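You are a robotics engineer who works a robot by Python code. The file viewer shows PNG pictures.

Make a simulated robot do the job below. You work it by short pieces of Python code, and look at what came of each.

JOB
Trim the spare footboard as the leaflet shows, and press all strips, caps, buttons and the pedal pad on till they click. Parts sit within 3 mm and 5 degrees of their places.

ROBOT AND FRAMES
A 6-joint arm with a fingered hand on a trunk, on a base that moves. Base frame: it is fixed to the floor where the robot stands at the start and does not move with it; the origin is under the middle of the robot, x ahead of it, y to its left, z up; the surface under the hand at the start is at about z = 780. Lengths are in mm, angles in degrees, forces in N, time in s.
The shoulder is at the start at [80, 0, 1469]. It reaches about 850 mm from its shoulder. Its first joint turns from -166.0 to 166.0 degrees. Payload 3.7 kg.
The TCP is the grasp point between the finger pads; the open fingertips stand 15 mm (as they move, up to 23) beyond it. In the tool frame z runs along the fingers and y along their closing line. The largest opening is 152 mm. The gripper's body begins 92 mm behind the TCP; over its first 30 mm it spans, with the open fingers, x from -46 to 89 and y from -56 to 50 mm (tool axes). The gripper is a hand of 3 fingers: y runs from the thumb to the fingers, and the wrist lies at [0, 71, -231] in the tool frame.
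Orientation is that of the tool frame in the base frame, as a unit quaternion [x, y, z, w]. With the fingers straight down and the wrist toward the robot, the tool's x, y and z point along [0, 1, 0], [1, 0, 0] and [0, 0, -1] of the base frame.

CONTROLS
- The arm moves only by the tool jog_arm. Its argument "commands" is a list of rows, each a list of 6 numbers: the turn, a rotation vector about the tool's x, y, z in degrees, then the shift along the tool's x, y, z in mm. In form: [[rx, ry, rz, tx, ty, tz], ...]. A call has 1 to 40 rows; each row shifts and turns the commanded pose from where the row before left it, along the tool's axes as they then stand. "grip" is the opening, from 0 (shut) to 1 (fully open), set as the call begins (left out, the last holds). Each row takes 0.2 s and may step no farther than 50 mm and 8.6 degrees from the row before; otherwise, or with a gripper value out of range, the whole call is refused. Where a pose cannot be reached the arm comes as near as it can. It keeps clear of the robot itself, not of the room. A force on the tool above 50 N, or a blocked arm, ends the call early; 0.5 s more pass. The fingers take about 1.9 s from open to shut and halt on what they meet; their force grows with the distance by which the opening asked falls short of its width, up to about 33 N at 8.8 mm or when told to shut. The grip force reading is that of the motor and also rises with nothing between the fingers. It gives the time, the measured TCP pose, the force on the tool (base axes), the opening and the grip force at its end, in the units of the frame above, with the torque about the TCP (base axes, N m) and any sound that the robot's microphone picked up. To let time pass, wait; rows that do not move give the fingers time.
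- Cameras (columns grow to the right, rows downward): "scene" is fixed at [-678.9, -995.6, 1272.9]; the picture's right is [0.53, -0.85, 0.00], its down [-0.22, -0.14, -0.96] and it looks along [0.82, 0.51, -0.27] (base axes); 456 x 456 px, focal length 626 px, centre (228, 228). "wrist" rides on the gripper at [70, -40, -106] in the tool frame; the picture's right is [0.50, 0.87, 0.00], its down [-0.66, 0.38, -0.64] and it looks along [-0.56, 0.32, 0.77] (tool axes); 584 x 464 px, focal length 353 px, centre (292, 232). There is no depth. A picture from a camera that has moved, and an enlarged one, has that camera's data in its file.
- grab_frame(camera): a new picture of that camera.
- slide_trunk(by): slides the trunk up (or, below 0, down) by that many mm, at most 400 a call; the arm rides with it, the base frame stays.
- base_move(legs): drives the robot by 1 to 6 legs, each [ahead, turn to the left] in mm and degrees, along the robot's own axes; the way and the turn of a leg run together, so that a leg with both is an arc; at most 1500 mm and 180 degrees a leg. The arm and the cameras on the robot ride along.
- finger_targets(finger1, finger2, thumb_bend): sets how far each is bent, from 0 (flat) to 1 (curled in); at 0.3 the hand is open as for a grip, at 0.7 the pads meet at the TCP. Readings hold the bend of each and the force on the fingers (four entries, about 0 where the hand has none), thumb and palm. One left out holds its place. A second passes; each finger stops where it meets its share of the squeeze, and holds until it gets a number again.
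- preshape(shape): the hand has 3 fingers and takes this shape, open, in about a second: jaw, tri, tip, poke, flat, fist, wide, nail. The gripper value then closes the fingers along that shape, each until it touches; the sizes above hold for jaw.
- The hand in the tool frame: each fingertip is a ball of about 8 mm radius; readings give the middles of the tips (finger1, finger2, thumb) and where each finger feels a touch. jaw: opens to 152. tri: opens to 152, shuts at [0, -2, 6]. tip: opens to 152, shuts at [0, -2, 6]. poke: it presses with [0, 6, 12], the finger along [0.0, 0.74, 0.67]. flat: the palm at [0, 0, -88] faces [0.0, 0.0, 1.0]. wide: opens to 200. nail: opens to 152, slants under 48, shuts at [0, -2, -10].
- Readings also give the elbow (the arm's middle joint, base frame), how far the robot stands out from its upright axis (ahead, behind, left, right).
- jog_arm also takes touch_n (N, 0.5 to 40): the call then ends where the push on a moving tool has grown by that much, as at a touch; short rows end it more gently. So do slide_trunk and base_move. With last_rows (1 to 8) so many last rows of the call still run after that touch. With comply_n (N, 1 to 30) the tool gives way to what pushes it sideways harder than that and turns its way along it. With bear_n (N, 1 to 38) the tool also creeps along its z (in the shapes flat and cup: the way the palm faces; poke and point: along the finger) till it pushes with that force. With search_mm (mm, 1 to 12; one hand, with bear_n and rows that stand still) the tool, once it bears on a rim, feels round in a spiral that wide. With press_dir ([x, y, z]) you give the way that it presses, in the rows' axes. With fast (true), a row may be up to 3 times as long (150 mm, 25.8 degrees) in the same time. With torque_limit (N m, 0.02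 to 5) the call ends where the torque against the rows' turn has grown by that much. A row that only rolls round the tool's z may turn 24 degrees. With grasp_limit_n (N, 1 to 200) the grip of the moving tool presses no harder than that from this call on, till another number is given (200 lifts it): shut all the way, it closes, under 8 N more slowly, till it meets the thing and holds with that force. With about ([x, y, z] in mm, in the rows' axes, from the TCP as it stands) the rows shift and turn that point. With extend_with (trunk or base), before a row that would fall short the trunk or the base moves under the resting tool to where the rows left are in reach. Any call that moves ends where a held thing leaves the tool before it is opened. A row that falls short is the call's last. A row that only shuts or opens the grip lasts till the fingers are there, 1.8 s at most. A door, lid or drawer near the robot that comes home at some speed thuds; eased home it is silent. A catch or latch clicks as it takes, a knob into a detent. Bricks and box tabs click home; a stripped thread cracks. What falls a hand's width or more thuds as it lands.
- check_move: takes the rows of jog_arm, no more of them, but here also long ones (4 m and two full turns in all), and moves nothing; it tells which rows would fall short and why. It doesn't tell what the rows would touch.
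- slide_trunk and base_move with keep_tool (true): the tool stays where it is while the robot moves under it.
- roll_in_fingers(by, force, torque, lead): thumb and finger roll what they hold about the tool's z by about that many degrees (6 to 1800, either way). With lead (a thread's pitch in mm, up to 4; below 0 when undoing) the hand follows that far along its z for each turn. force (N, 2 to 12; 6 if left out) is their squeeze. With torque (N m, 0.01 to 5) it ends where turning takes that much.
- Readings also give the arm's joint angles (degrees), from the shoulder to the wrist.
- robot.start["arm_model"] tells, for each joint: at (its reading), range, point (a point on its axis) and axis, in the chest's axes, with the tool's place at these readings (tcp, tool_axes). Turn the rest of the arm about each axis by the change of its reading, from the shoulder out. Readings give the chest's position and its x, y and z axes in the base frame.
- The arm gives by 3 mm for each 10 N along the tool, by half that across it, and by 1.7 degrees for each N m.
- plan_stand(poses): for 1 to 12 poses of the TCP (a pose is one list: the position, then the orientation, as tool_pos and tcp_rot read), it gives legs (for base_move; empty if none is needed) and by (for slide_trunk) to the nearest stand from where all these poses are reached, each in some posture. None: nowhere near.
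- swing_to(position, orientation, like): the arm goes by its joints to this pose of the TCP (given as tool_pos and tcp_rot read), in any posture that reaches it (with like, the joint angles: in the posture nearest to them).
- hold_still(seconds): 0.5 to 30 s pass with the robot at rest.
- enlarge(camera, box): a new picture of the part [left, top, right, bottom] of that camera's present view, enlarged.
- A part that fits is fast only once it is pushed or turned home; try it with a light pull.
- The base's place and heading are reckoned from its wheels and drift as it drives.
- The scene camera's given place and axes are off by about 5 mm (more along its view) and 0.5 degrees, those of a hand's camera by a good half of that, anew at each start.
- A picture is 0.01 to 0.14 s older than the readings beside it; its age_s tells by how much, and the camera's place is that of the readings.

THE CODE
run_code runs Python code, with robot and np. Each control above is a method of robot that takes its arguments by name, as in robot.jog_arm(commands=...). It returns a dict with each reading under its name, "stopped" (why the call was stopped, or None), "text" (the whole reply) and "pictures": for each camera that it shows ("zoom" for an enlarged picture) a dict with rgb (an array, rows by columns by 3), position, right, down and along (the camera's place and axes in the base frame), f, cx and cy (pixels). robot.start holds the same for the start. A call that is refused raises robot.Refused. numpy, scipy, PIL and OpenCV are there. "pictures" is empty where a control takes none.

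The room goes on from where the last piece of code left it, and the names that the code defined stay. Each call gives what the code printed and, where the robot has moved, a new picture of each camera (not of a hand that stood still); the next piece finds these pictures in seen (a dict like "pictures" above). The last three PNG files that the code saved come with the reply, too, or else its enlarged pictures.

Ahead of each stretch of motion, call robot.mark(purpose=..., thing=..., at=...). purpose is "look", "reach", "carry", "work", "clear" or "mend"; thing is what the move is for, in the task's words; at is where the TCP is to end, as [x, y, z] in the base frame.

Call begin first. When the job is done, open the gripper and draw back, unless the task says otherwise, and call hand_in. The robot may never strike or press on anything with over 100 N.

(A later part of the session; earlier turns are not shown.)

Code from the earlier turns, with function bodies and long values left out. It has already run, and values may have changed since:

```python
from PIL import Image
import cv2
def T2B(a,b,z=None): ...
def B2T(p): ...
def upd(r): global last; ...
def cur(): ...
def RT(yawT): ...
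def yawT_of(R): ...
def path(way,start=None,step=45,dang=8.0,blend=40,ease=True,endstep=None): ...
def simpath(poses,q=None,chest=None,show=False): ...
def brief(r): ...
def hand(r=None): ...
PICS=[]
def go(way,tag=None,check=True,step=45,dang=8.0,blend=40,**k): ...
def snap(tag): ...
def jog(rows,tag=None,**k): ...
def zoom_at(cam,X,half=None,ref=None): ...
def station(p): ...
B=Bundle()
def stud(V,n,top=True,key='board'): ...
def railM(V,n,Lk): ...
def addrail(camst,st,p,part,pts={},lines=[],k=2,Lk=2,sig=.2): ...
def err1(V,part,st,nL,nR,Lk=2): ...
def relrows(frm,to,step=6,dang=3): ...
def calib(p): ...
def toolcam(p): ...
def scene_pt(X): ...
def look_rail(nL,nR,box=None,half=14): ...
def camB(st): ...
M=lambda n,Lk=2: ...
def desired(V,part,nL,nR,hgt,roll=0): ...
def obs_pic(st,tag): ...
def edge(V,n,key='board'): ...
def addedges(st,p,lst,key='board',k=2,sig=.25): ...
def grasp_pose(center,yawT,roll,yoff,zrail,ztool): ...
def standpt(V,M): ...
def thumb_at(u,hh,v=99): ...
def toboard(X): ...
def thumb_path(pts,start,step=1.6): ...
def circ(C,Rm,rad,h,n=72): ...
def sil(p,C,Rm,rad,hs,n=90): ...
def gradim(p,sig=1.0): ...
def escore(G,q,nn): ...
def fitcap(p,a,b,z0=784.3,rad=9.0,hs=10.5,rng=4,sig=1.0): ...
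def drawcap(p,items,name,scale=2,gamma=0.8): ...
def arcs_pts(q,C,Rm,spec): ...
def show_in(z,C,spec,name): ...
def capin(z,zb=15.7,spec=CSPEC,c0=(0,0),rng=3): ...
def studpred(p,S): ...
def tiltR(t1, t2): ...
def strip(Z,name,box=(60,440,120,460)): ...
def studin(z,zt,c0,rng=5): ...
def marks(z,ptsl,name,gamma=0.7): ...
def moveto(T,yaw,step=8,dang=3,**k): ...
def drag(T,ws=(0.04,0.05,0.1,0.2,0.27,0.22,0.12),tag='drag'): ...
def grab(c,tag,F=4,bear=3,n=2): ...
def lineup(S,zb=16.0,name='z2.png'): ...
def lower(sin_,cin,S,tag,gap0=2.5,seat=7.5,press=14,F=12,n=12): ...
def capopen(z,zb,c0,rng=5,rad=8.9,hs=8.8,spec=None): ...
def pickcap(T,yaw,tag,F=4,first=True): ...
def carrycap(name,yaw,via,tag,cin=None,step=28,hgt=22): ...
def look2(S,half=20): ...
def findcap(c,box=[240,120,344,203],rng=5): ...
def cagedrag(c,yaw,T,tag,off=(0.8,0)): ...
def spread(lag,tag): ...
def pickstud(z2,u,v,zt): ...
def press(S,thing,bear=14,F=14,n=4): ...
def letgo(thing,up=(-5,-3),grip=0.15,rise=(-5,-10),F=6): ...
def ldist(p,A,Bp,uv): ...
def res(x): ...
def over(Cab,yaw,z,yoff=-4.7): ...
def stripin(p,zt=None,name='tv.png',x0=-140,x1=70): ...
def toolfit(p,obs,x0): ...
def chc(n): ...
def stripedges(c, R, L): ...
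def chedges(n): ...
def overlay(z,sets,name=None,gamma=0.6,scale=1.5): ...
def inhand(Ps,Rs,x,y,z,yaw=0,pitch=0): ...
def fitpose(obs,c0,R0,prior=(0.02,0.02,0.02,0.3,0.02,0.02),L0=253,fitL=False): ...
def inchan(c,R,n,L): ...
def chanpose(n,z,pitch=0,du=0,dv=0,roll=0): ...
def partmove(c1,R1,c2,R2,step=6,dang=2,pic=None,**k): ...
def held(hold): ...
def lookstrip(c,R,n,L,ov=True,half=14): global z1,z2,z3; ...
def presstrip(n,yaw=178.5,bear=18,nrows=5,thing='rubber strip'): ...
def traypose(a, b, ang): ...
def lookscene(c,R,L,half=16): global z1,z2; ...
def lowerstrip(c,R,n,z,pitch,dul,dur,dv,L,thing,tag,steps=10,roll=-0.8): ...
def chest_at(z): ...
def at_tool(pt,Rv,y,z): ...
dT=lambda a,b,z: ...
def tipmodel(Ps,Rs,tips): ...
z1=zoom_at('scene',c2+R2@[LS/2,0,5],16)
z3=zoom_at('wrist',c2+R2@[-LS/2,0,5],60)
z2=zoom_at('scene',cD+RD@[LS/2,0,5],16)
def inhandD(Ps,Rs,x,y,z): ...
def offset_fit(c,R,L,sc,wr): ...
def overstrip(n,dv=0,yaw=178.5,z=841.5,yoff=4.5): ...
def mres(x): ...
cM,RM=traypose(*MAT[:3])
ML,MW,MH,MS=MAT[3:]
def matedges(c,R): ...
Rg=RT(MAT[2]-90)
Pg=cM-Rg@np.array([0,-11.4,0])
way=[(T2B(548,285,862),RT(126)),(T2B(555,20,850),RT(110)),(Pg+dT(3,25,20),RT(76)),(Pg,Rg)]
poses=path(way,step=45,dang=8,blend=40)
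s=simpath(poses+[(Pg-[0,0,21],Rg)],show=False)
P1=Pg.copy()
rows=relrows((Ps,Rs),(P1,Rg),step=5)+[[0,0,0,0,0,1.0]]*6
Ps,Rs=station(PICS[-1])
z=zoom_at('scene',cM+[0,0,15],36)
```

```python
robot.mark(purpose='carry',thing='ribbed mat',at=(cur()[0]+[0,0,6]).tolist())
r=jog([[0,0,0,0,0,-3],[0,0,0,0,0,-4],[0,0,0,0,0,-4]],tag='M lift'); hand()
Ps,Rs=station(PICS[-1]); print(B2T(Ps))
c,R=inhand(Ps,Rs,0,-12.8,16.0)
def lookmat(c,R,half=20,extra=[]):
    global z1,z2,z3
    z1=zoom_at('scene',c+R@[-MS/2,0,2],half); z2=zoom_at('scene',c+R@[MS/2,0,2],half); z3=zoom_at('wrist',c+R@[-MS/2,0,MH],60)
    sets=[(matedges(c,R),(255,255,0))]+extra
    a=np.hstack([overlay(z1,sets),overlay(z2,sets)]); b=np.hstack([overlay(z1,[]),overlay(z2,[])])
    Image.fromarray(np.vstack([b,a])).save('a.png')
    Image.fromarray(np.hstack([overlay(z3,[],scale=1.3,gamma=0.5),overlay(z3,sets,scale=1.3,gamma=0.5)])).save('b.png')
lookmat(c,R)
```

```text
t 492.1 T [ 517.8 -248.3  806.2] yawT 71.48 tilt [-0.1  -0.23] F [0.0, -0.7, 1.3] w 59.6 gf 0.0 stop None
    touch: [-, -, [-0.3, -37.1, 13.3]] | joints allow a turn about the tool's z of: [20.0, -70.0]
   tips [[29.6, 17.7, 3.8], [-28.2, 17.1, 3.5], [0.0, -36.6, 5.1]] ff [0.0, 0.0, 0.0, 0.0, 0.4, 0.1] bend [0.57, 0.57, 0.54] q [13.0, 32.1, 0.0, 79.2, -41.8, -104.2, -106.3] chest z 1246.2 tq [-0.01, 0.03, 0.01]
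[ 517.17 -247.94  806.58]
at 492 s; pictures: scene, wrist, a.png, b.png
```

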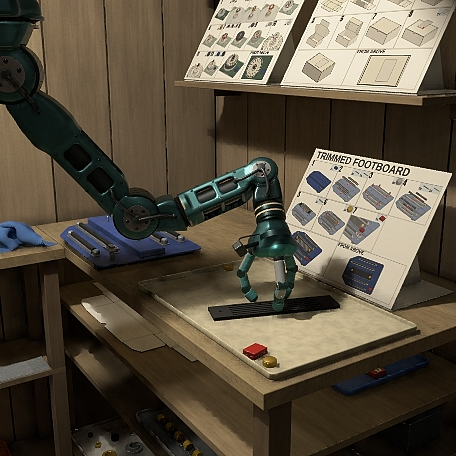

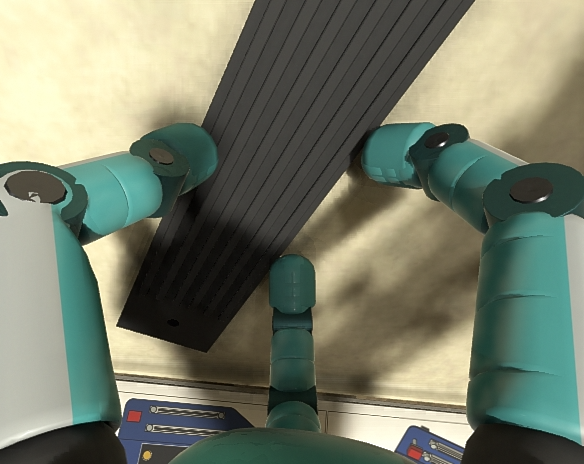

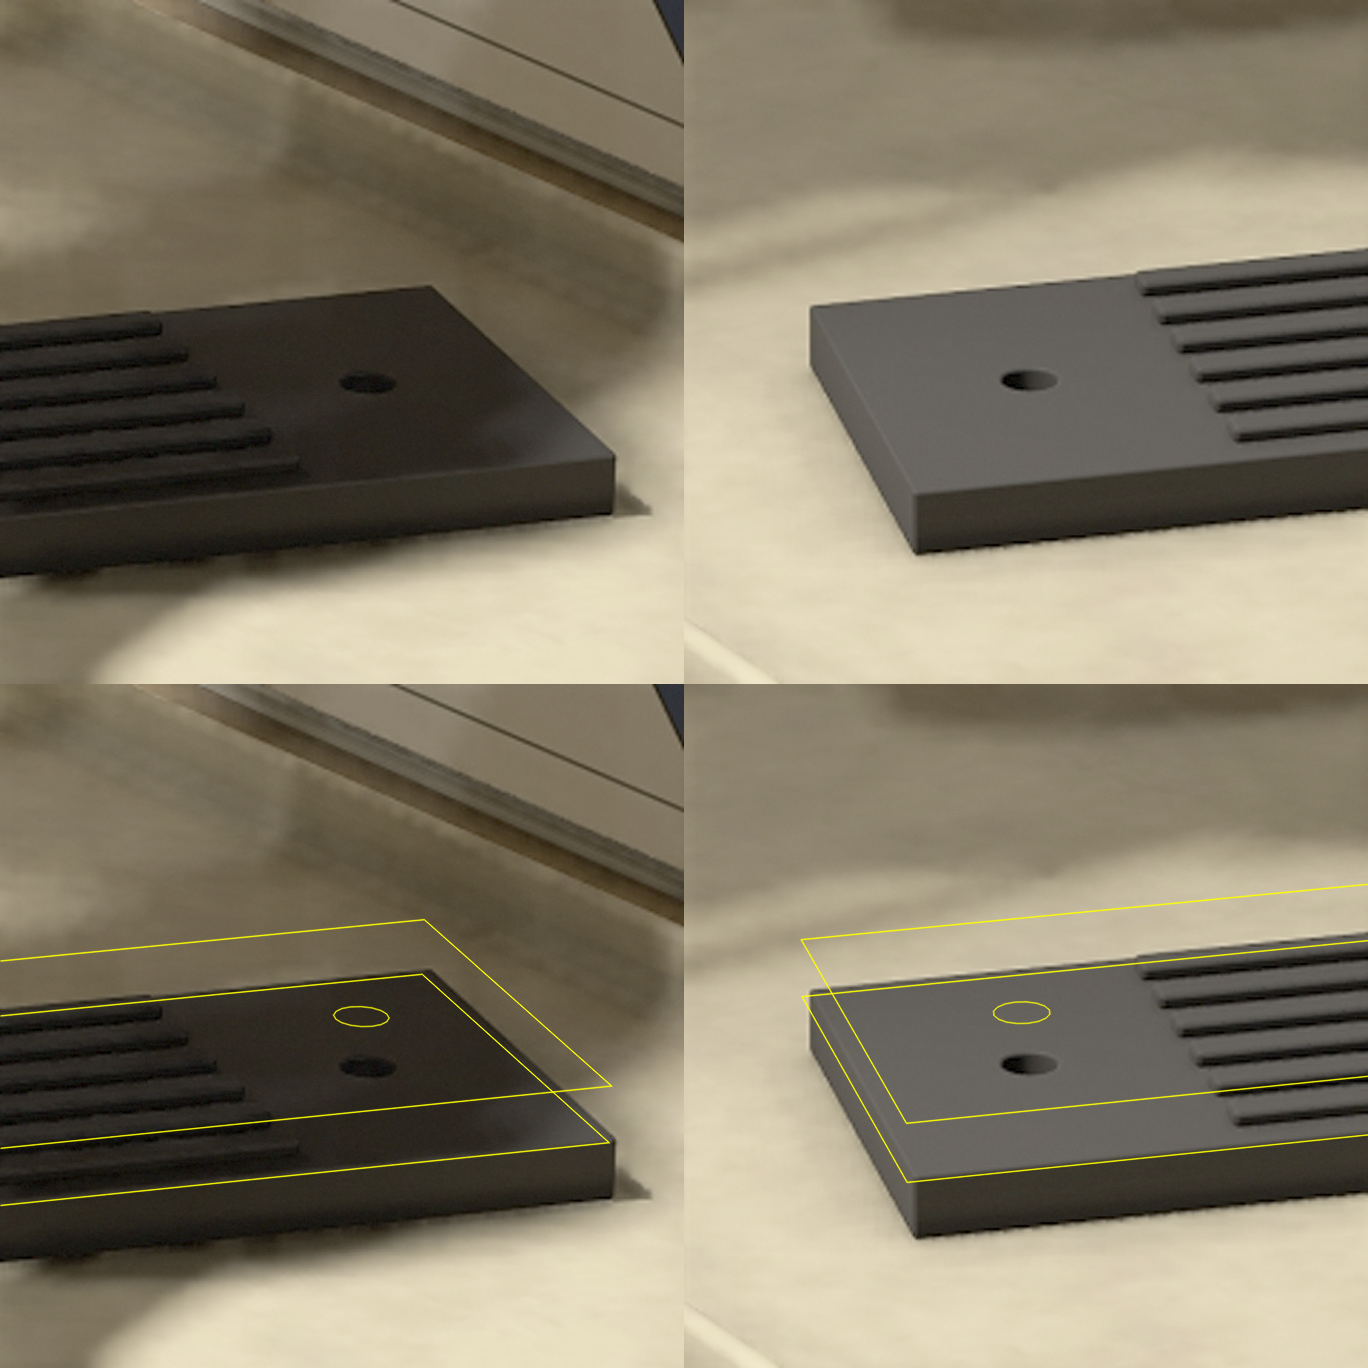

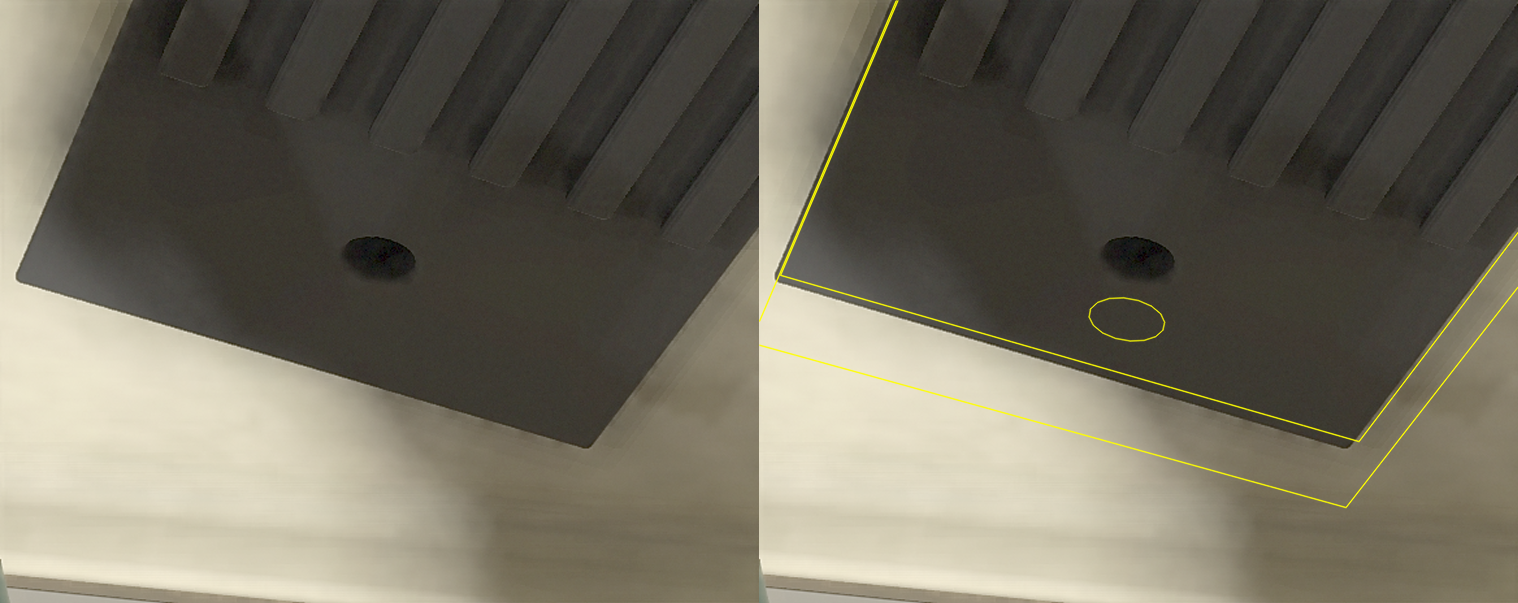

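```python
robot.mark(purpose='mend',thing='ribbed mat (grip anew, lower)',at=(Pg*[1,1,0]+[0,0,799]).tolist())
r=jog([[0,0,0,0,0,-2],[0,0,0,0,0,0]],grip=0.555,grasp_limit_n=14,tag='M open'); hand()
Ps,Rs=station(PICS[-1]); P1=cM-Rg@np.array([0,-12.0,0]); P1[2]=800.5
r=jog(relrows((Ps,Rs),(P1,Rg),step=4))
r=jog([[0,0,0,0,0,0]]*3,bear_n=10,tag='M press'); hand(); Ps,Rs=station(PICS[-1]); print(B2T(Ps),Rs.T@(cM-Ps))
r=jog([[0,0,0,0,0,0]]*2,grip=0.44,grasp_limit_n=13,tag='M grip3'); hand(); print(B2T(station(PICS[-1])[0]))
z=zoom_at('scene',cM+[0,0,15],36); overlay(z,[(matedges(cM,RM),(255,255,0))],'a.png',scale=2.5);
```

```text
t 493.0 T [ 518.5 -246.7  807.6] yawT 71.38 tilt [-0.11 -0.12] F [0.3, 0.0, -0.5] w 82.5 gf 0.1 stop None
    joints allow a turn about the tool's z of: [20.0, -70.0]
   tips [[42.8, 24.6, 5.6], [-42.9, 25.2, 5.9], [-0.3, -50.1, 5.6]] ff [0.0, 0.0, 0.1, 0.1, 0.0, 0.1] bend [0.48, 0.48, 0.48] q [13.0, 32.2, 0.0, 79.4, -41.8, -104.5, -106.5] chest z 1246.2 tq [-0.01, 0.01, 0.03]
t 493.8 T [ 519.4 -247.8  801.4] yawT 71.48 tilt [0.23 0.01] F [-0.2, -0.2, -0.3] w 83.1 gf 0.1 stop None
    joints allow a turn about the tool's z of: [20.0, -70.0]
t 494.8 T [ 518.7 -247.7  799.5] yawT 71.49 tilt [0.34 0.13] F [0.2, -0.6, 9.3] w 83.7 gf 0.0 stop None
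    mean force: [-0.52, -0.2, 7.43] | touch: [[45.8, 23.6, 15.2], [-44.6, 24.3, 14.9], [0.9, -51.4, 12.0]] | joints allow a turn about the tool's z of: [20.0, -70.0]
   tips [[42.5, 25.3, 4.7], [-42.9, 25.2, 5.9], [0.1, -51.4, 5.9]] ff [6.0, 2.7, 0.0, 0.1, 1.6, 0.0] bend [0.48, 0.48, 0.48] q [13.2, 32.0, 0.0, 77.6, -40.8, -102.9, -105.1] chest z 1243.8 tq [0.21, 0.03, 0.01]
[ 518.72 -247.48  799.34] [  0.15 -11.29  15.48]
t 495.7 T [ 518.7 -247.5  799.5] yawT 71.48 tilt [0.21 0.35] F [-0.8, 0.8, 10.0] w 80.9 gf 11.6 stop None
    mean force: [-0.41, 0.68, 9.77] | touch: [[44.0, 22.8, 15.2], [-39.5, 20.3, 15.5], [0.0, -52.1, 11.5]] | joints allow a turn about the tool's z of: [20.0, -70.0]
   tips [[41.9, 23.6, 5.7], [-38.4, 21.9, 6.4], [0.1, -51.4, 5.9]] ff [5.5, 2.5, 0.0, 0.0, 2.4, 0.0] bend [0.49, 0.51, 0.48] q [13.2, 32.1, 0.0, 77.5, -40.8, -103.0, -105.1] chest z 1243.7 tq [0.18, 0.05, 0.0]
[ 518.63 -246.4   799.28]
at 496 s; pictures: scene, wrist, a.png
```

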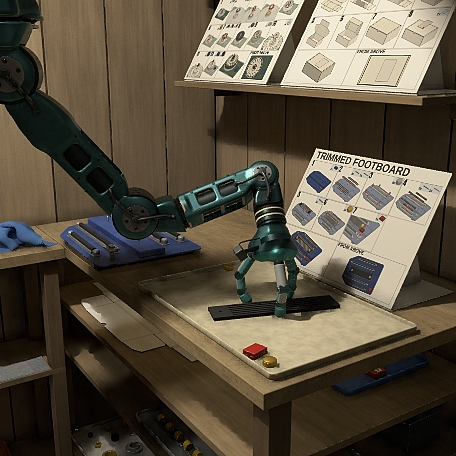

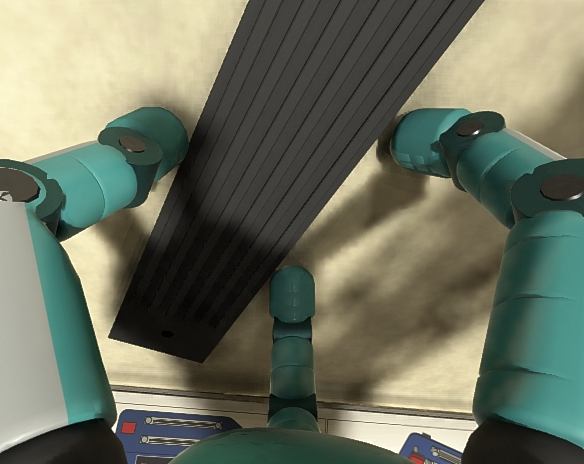

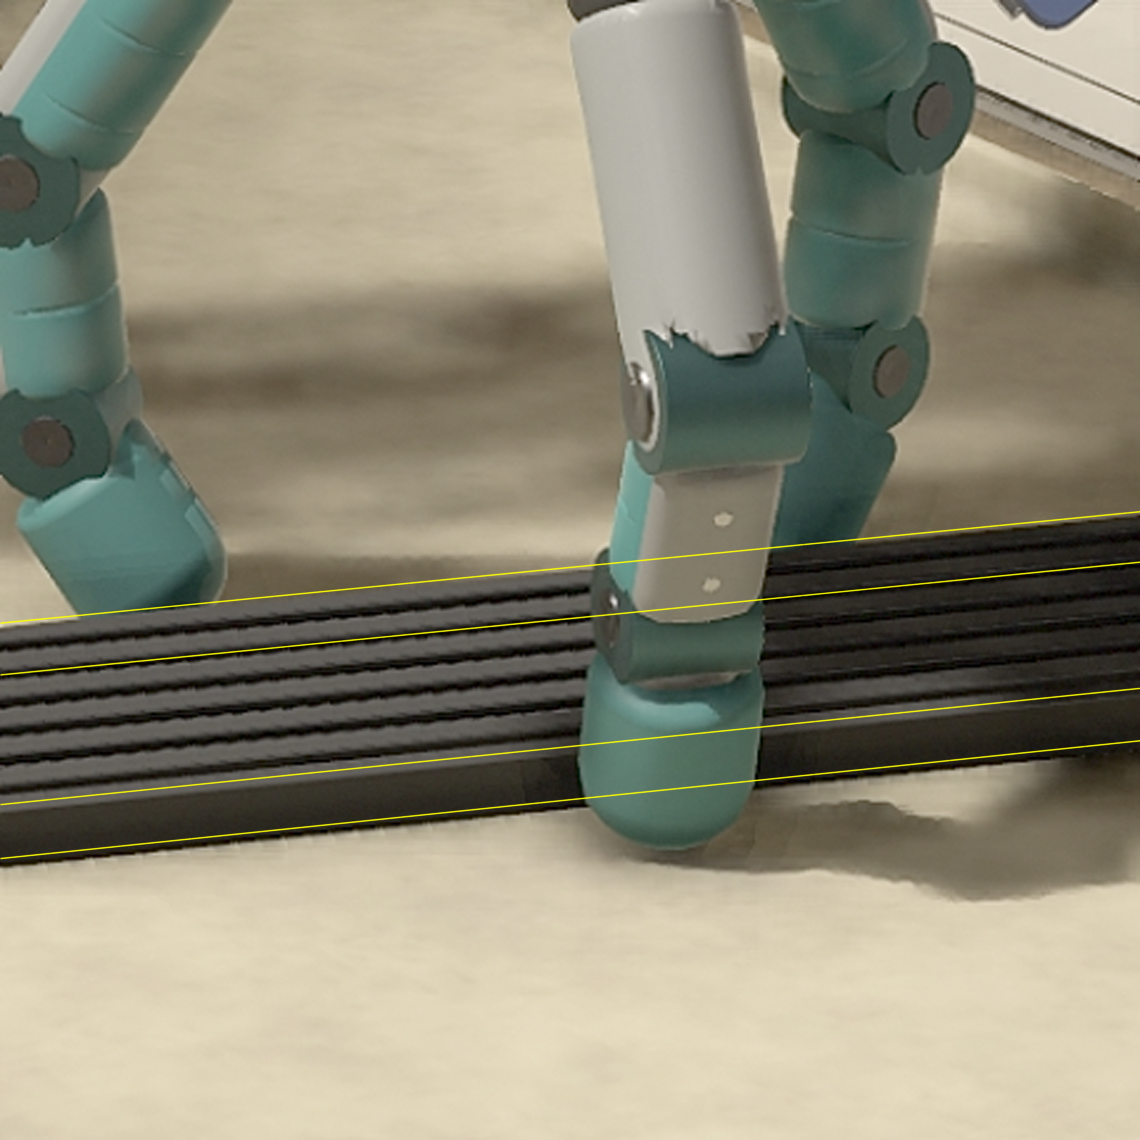

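```python
r=jog([[0,0,0,0,0,-2],[0,0,0,0,0,-1.5],[0,0,0,0,0,0],[0,0,0,0,0,0]],grip=0.44,grasp_limit_n=13,tag='M grip4'); hand(); print(B2T(station(PICS[-1])[0]))
z=zoom_at('scene',cM+[0,0,15],36); overlay(z,[(matedges(cM,RM),(255,255,0))],'a.png',scale=2.5);
```

```text
t 496.7 T [ 520.  -246.3  799.3] yawT 71.48 tilt [0.22 0.13] F [0.2, 0.4, 3.7] w 70.8 gf 12.7 stop None
    mean force: [0.41, 0.65, 3.62] | touch: [[32.3, 12.4, 6.0], [-32.3, 12.5, 7.0], [0.3, -43.5, 6.7]] | joints allow a turn about the tool's z of: [20.0, -70.0]
   tips [[31.8, 19.3, 5.1], [-32.2, 17.8, 5.2], [-0.4, -47.9, 5.8]] ff [7.2, 7.9, 0.1, 0.0, 14.7, 0.0] bend [0.55, 0.55, 0.49] q [13.0, 31.9, 0.0, 77.9, -41.0, -103.1, -105.1] chest z 1245.2 tq [-0.05, -0.03, 0.01]
[ 519.4  -245.95  799.09]
at 497 s; pictures: scene, wrist, a.png
```

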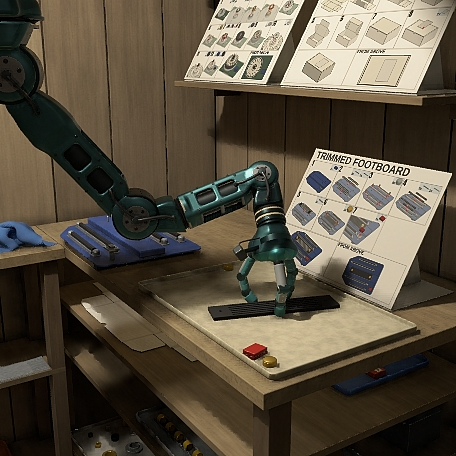

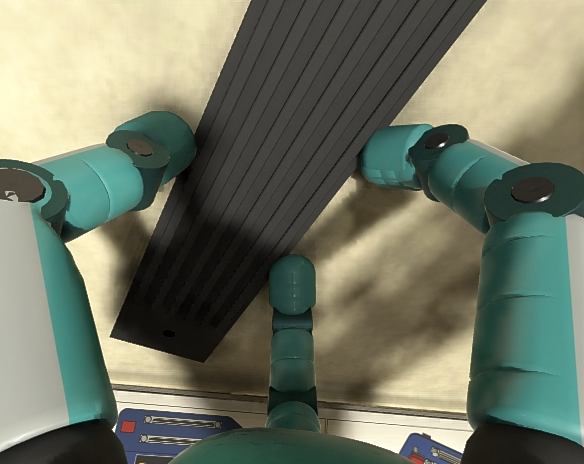

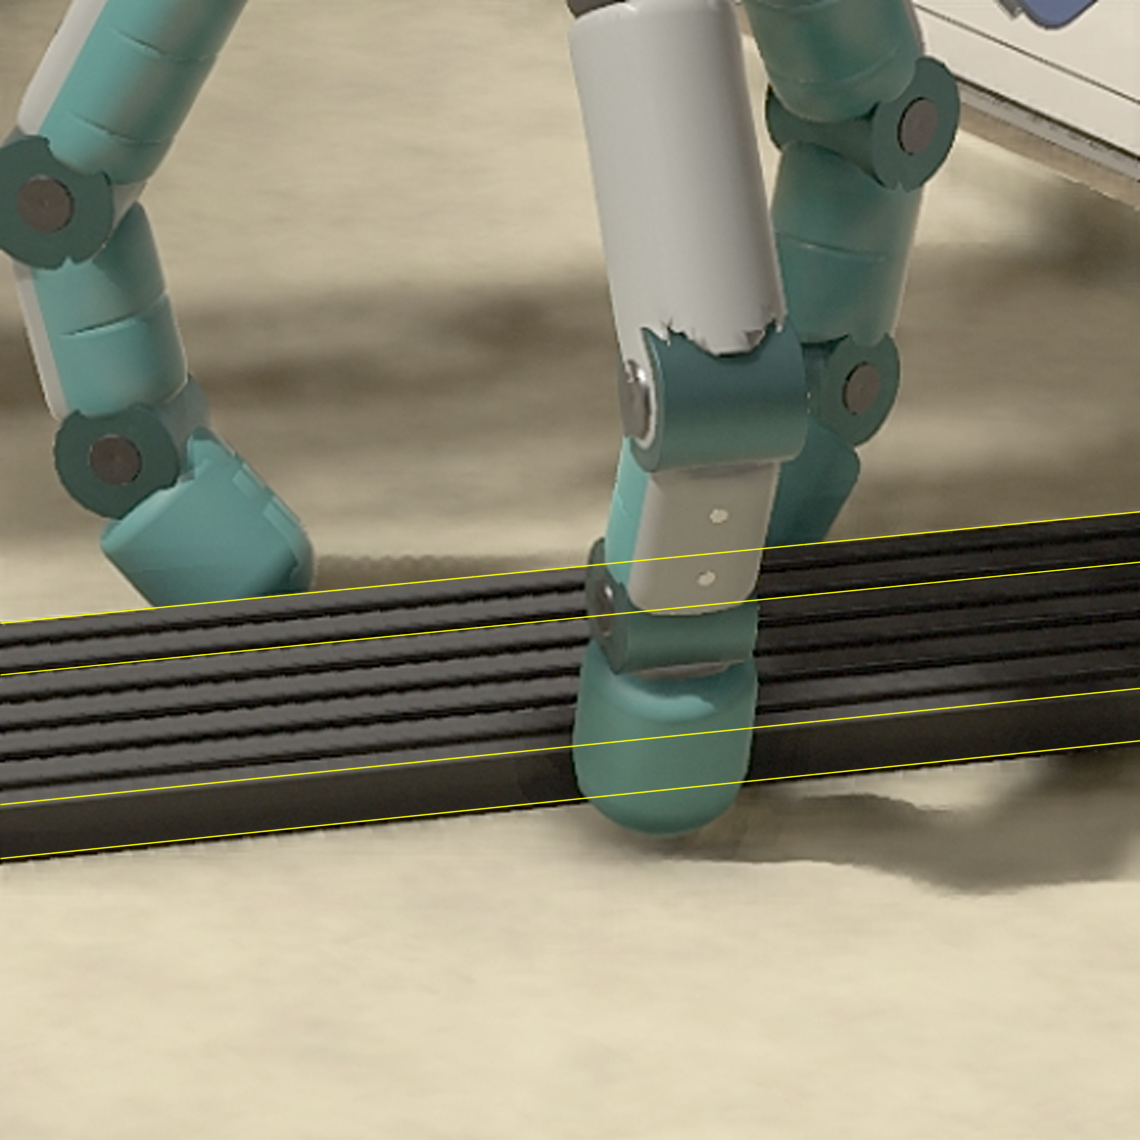

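```python
robot.mark(purpose='carry',thing='ribbed mat',at=(cur()[0]+[0,0,6]).tolist())
r=jog([[0,0,0,0,0,-2],[0,0,0,0,0,-3],[0,0,0,0,0,-3]],tag='M lift2'); hand()
Ps,Rs=station(PICS[-1]); print(B2T(Ps))
c,R=inhand(Ps,Rs,0,-15.3,15.0)
lookmat(c,R)
```

```text
t 497.8 T [ 518.9 -247.2  804.1] yawT 71.38 tilt [0.22 0.24] F [-0.5, 0.4, -0.3] w 69.0 gf 6.3 stop None
    touch: [[30.8, 13.0, 13.3], [-30.0, 11.8, 13.0], [0.3, -42.8, 8.7]] | joints allow a turn about the tool's z of: [20.0, -70.0]
   tips [[29.7, 17.1, 4.8], [-30.1, 17.1, 5.2], [-0.1, -48.8, 6.9]] ff [5.1, 5.6, 0.1, 0.0, 10.3, 0.1] bend [0.57, 0.57, 0.49] q [13.1, 32.1, 0.0, 79.0, -41.2, -104.1, -106.0] chest z 1245.2 tq [0.05, 0.0, 0.03]
[ 518.43 -246.59  804.99]
at 498 s; pictures: scene, wrist, a.png, b.png
```

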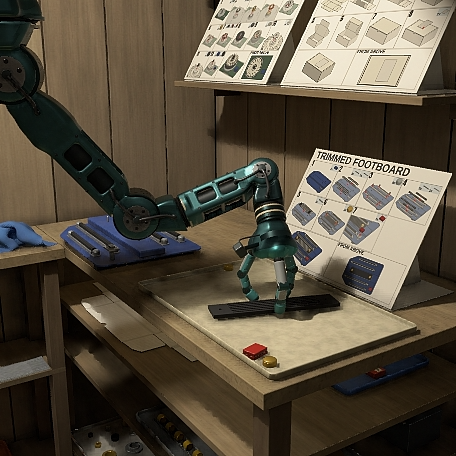

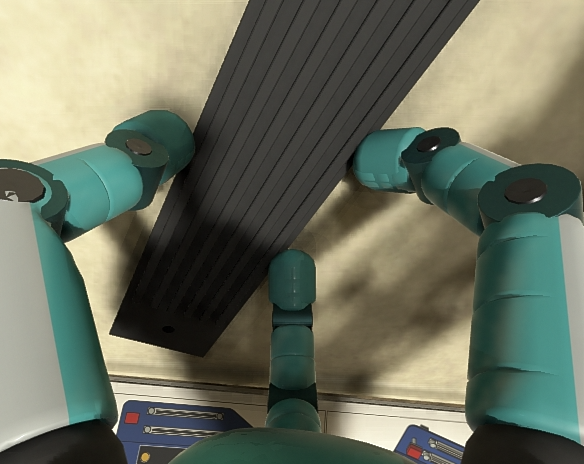

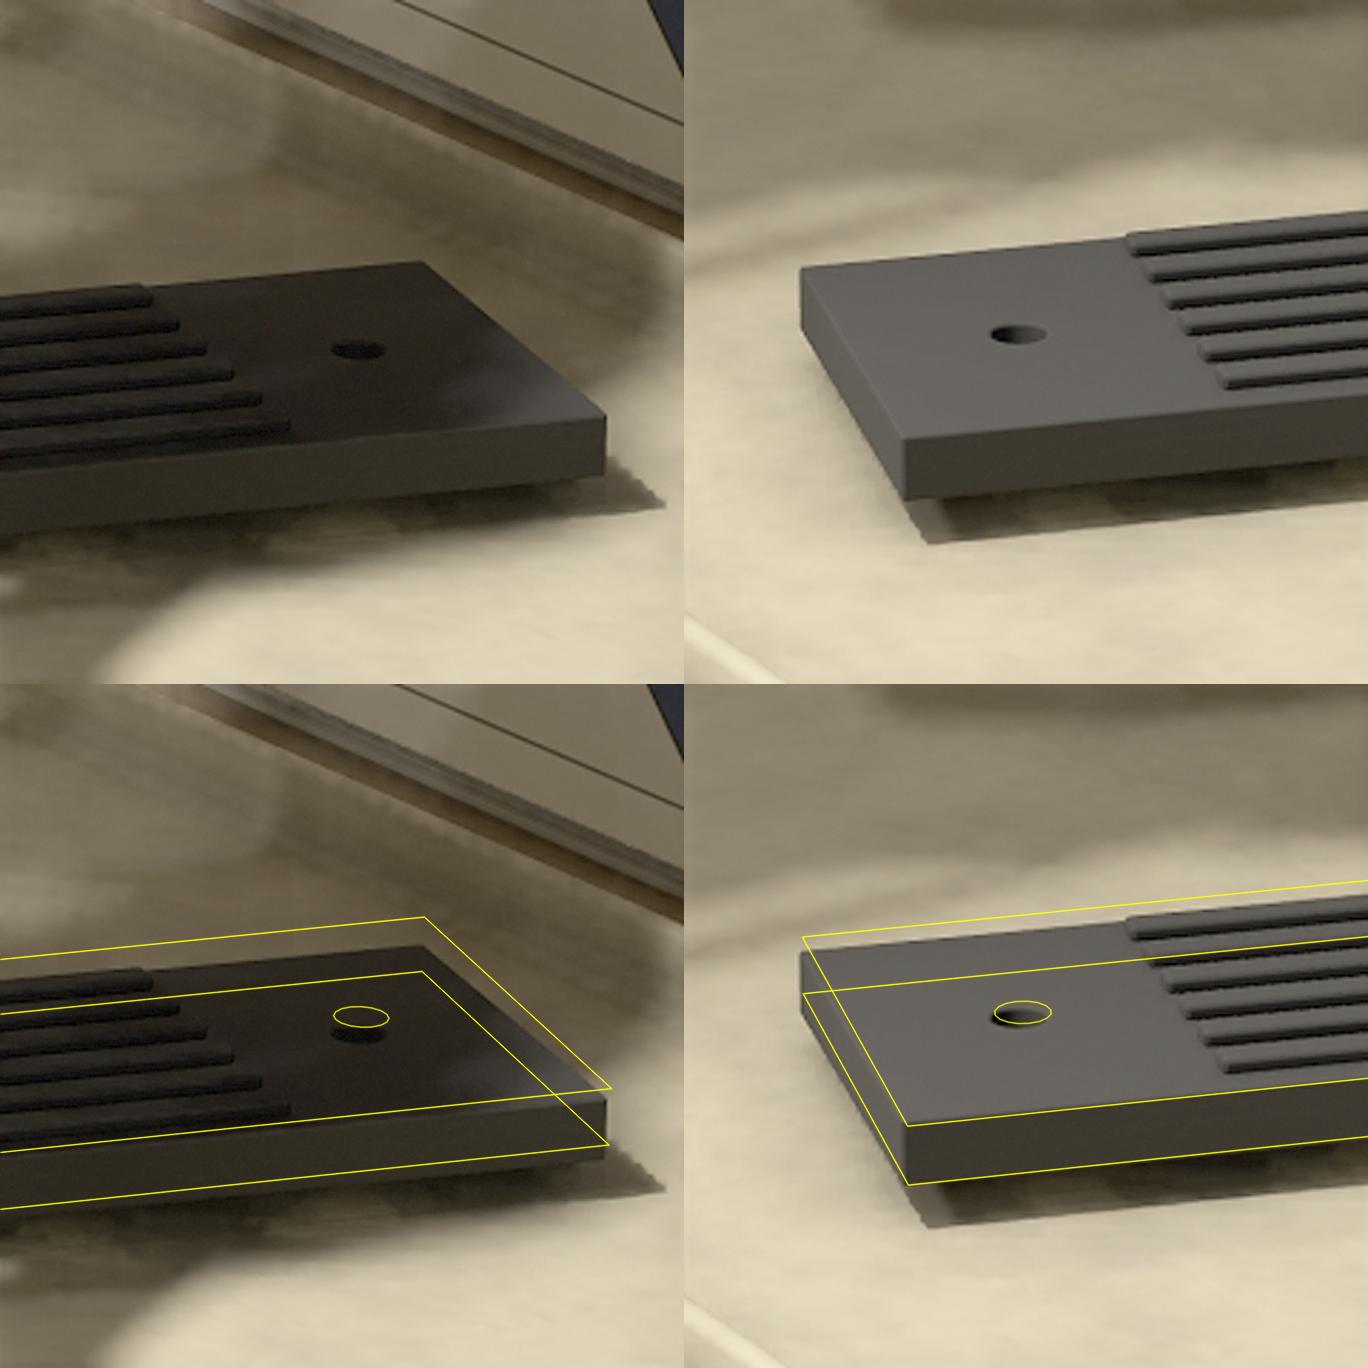

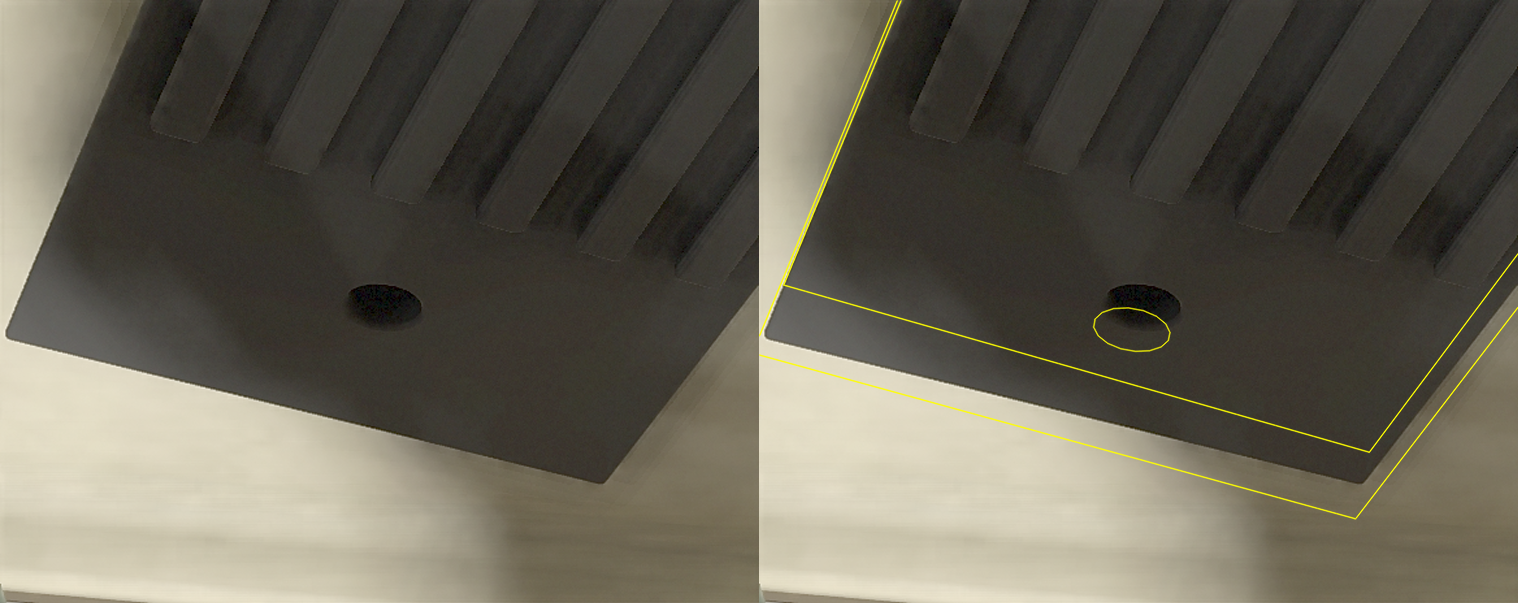

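```python
zz0=(z1,z2,z3); w0=zoom_at('wrist',c+R@[0,0,7],100)
r=upd(robot.hold_still(seconds=1.5)); brief(r); hand(); snap('M hold')
lookmat(c,R)
def shiftof(a,b):
    A=cv2.cvtColor(a['rgb'].astype(np.uint8),cv2.COLOR_RGB2GRAY).astype(np.float32); Bq=cv2.cvtColor(b['rgb'].astype(np.uint8),cv2.COLOR_RGB2GRAY).astype(np.float32)
    return cv2.phaseCorrelate(A,Bq)[0]
for a,b in zip(zz0,(z1,z2,z3)): print(shiftof(a,b),a['cx']-b['cx'],a['cy']-b['cy'])
```

```text
t 499.3 T [ 519.  -247.2  804. ] yawT 71.59 tilt [0.22 0.24] F [0.1, -0.3, -1.1] w 69.1 gf 7.6 stop None
    mean force: [-0.03, -0.22, -1.17] | touch: [[31.4, 12.6, 13.0], [-31.0, 12.2, 13.4], [0.4, -43.2, 7.8]]
   tips [[29.7, 17.1, 4.8], [-30.1, 17.1, 5.2], [-0.1, -48.8, 6.9]] ff [4.5, 5.7, 0.0, 0.0, 9.6, 0.1] bend [0.57, 0.57, 0.49] q [13.1, 32.1, 0.0, 79.0, -41.2, -104.1, -106.0] chest z 1244.5 tq [0.01, -0.03, -0.01]
(0.07350079412142918, -0.21886219954146213) 0.0 0.0
(-0.09731782383184395, 0.568290716931017) 0.0 0.0
(-0.38870877695092076, 4.4971749849178195) -0.6000000000000227 -1.0
at 499 s; pictures: scene, wrist, a.png, b.png
```

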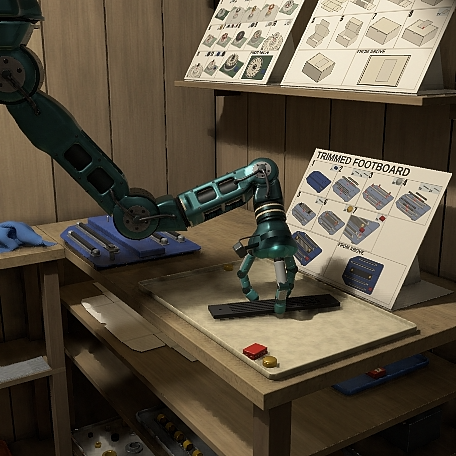

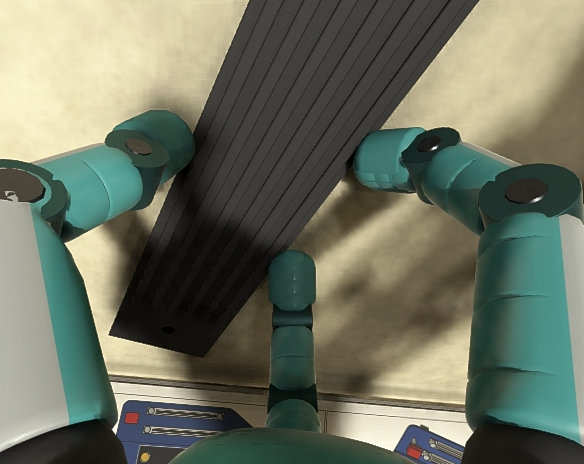

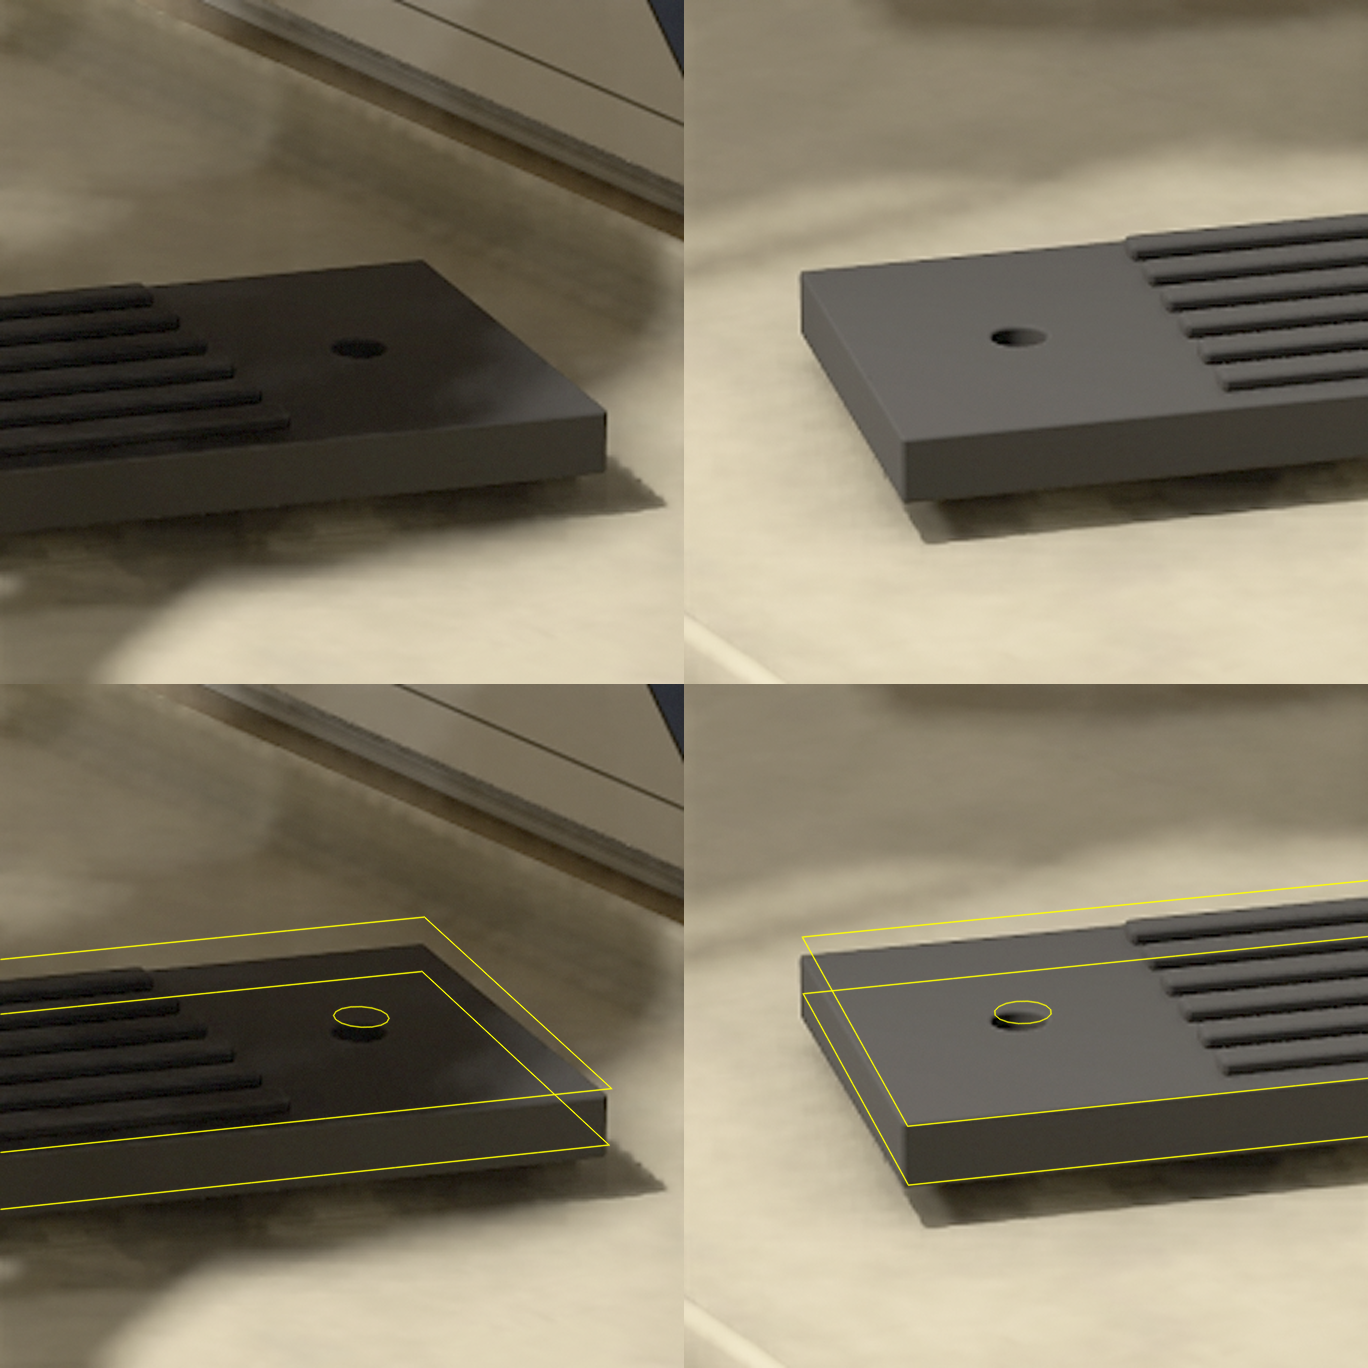

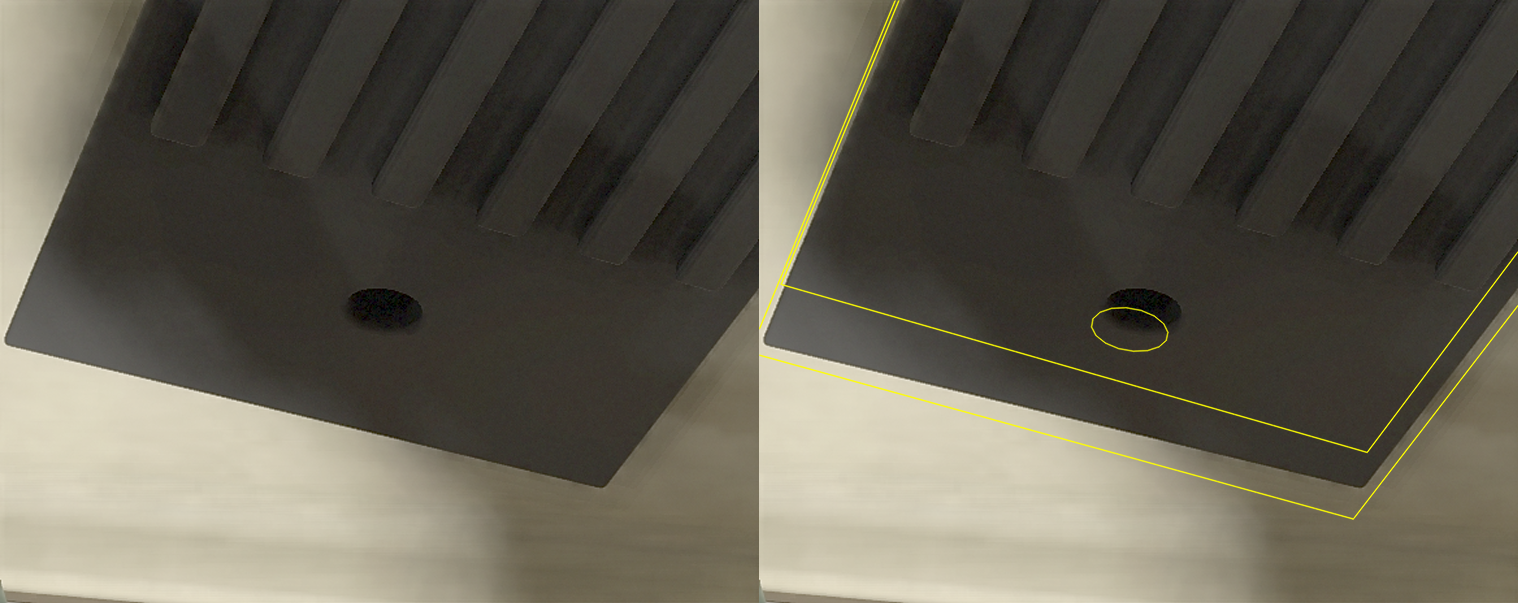

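```python
SR,SL=stud(B.val,'M_R'),stud(B.val,'M_L'); CM=(SR+SL)/2
Rg=RT(178.5); Pg=CM-Rg@np.array([0,-15.3,0]); Pg[2]=861
way=[(T2B(521,-225,832),RT(80)),(T2B(505,-10,860),RT(126)),(T2B(435,260,870),RT(174)),(Pg,Rg)]
poses=path(way,step=22,dang=4,blend=44); s=simpath(poses); print(len(poses),s); assert s['err']<1 and len(poses)<=40
# lowest clearance of the mat ends over the studs and the post along the way
for P,R in poses[::3]: print(B2T(P).round(0),round(yawT_of(R)),B2T(P+R@[-130,-15,17]).round(0),B2T(P+R@[130,-15,17]).round(0))
```

```text
31 {'err': np.float64(0.0), 'elbow_z': 930, 'j6': -109, 'j7': 143, 'q': array([ -62.13,   26.95,    0.  ,  101.61,  -32.54, -100.92, -139.22])}
[ 519. -242.  811.] 74 [ 640. -293.  794.] [ 391. -220.  793.]
[ 519. -200.  835.] 85 [ 648. -225.  818.] [ 388. -204.  818.]
[ 515. -144.  843.] 97 [ 646. -143.  826.] [ 388. -176.  826.]
[511. -89. 850.] 109 [639. -60. 833.] [ 393. -146.  833.]
[507. -33. 857.] 121 [626.  21. 840.] [ 403. -113.  840.]
[495.  27. 861.] 133 [601. 105. 844.] [410. -72. 844.]
[479.  91. 864.] 144 [568. 187. 847.] [414. -23. 847.]
[463. 154. 866.] 155 [531. 265. 849.] [421.  29. 849.]
[446. 217. 868.] 166 [491. 340. 851.] [430.  87. 851.]
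[431. 280. 867.] 175 [456. 409. 850.] [436. 149. 850.]
[423. 321. 861.] 178 [442. 451. 844.] [435. 191. 844.]
at 499 s; pictures: none, as the robot has not moved
```

```python
robot.mark(purpose='carry',thing='ribbed mat',at=Pg.tolist())
r=go(way,tag='M hover2',step=22,dang=4,blend=44); hand()
Ps,Rs=station(PICS[-1]); c,R=inhand(Ps,Rs,0,-15.3,16.5)
STUDS=[([np.array([S,S*[1,1,0]+[0,0,822.3]]) for S in (SR,SL)],(255,0,0))]
lookmat(c,R,extra=STUDS)
overlay(PICS[-1],[(matedges(c,R),(255,255,0))]+STUDS,'c.png',scale=2);
```

```text
t 506.0 T [427.9 322.5 861.9] yawT 178.21 tilt [-0.41  0.  ] F [-0.5, -0.9, -1.4] w 69.1 gf 7.4 stop None
    touch: [[32.3, 12.6, 14.5], [-30.8, 12.6, 13.6], [0.0, -43.2, 9.3]] | joints allow a turn about the tool's z of: [30.0, -30.0]
   tips [[31.1, 17.4, 4.8], [-30.1, 17.1, 5.2], [-0.9, -47.7, 5.6]] ff [4.2, 4.5, 0.0, 0.1, 7.3, 0.0] bend [0.56, 0.56, 0.49] q [-61.4, 27.7, 0.0, 100.3, -32.0, -100.7, -139.2] chest z 1244.5 tq [0.02, -0.01, -0.01]
at 506 s; pictures: scene, wrist, a.png, b.png, c.png
```

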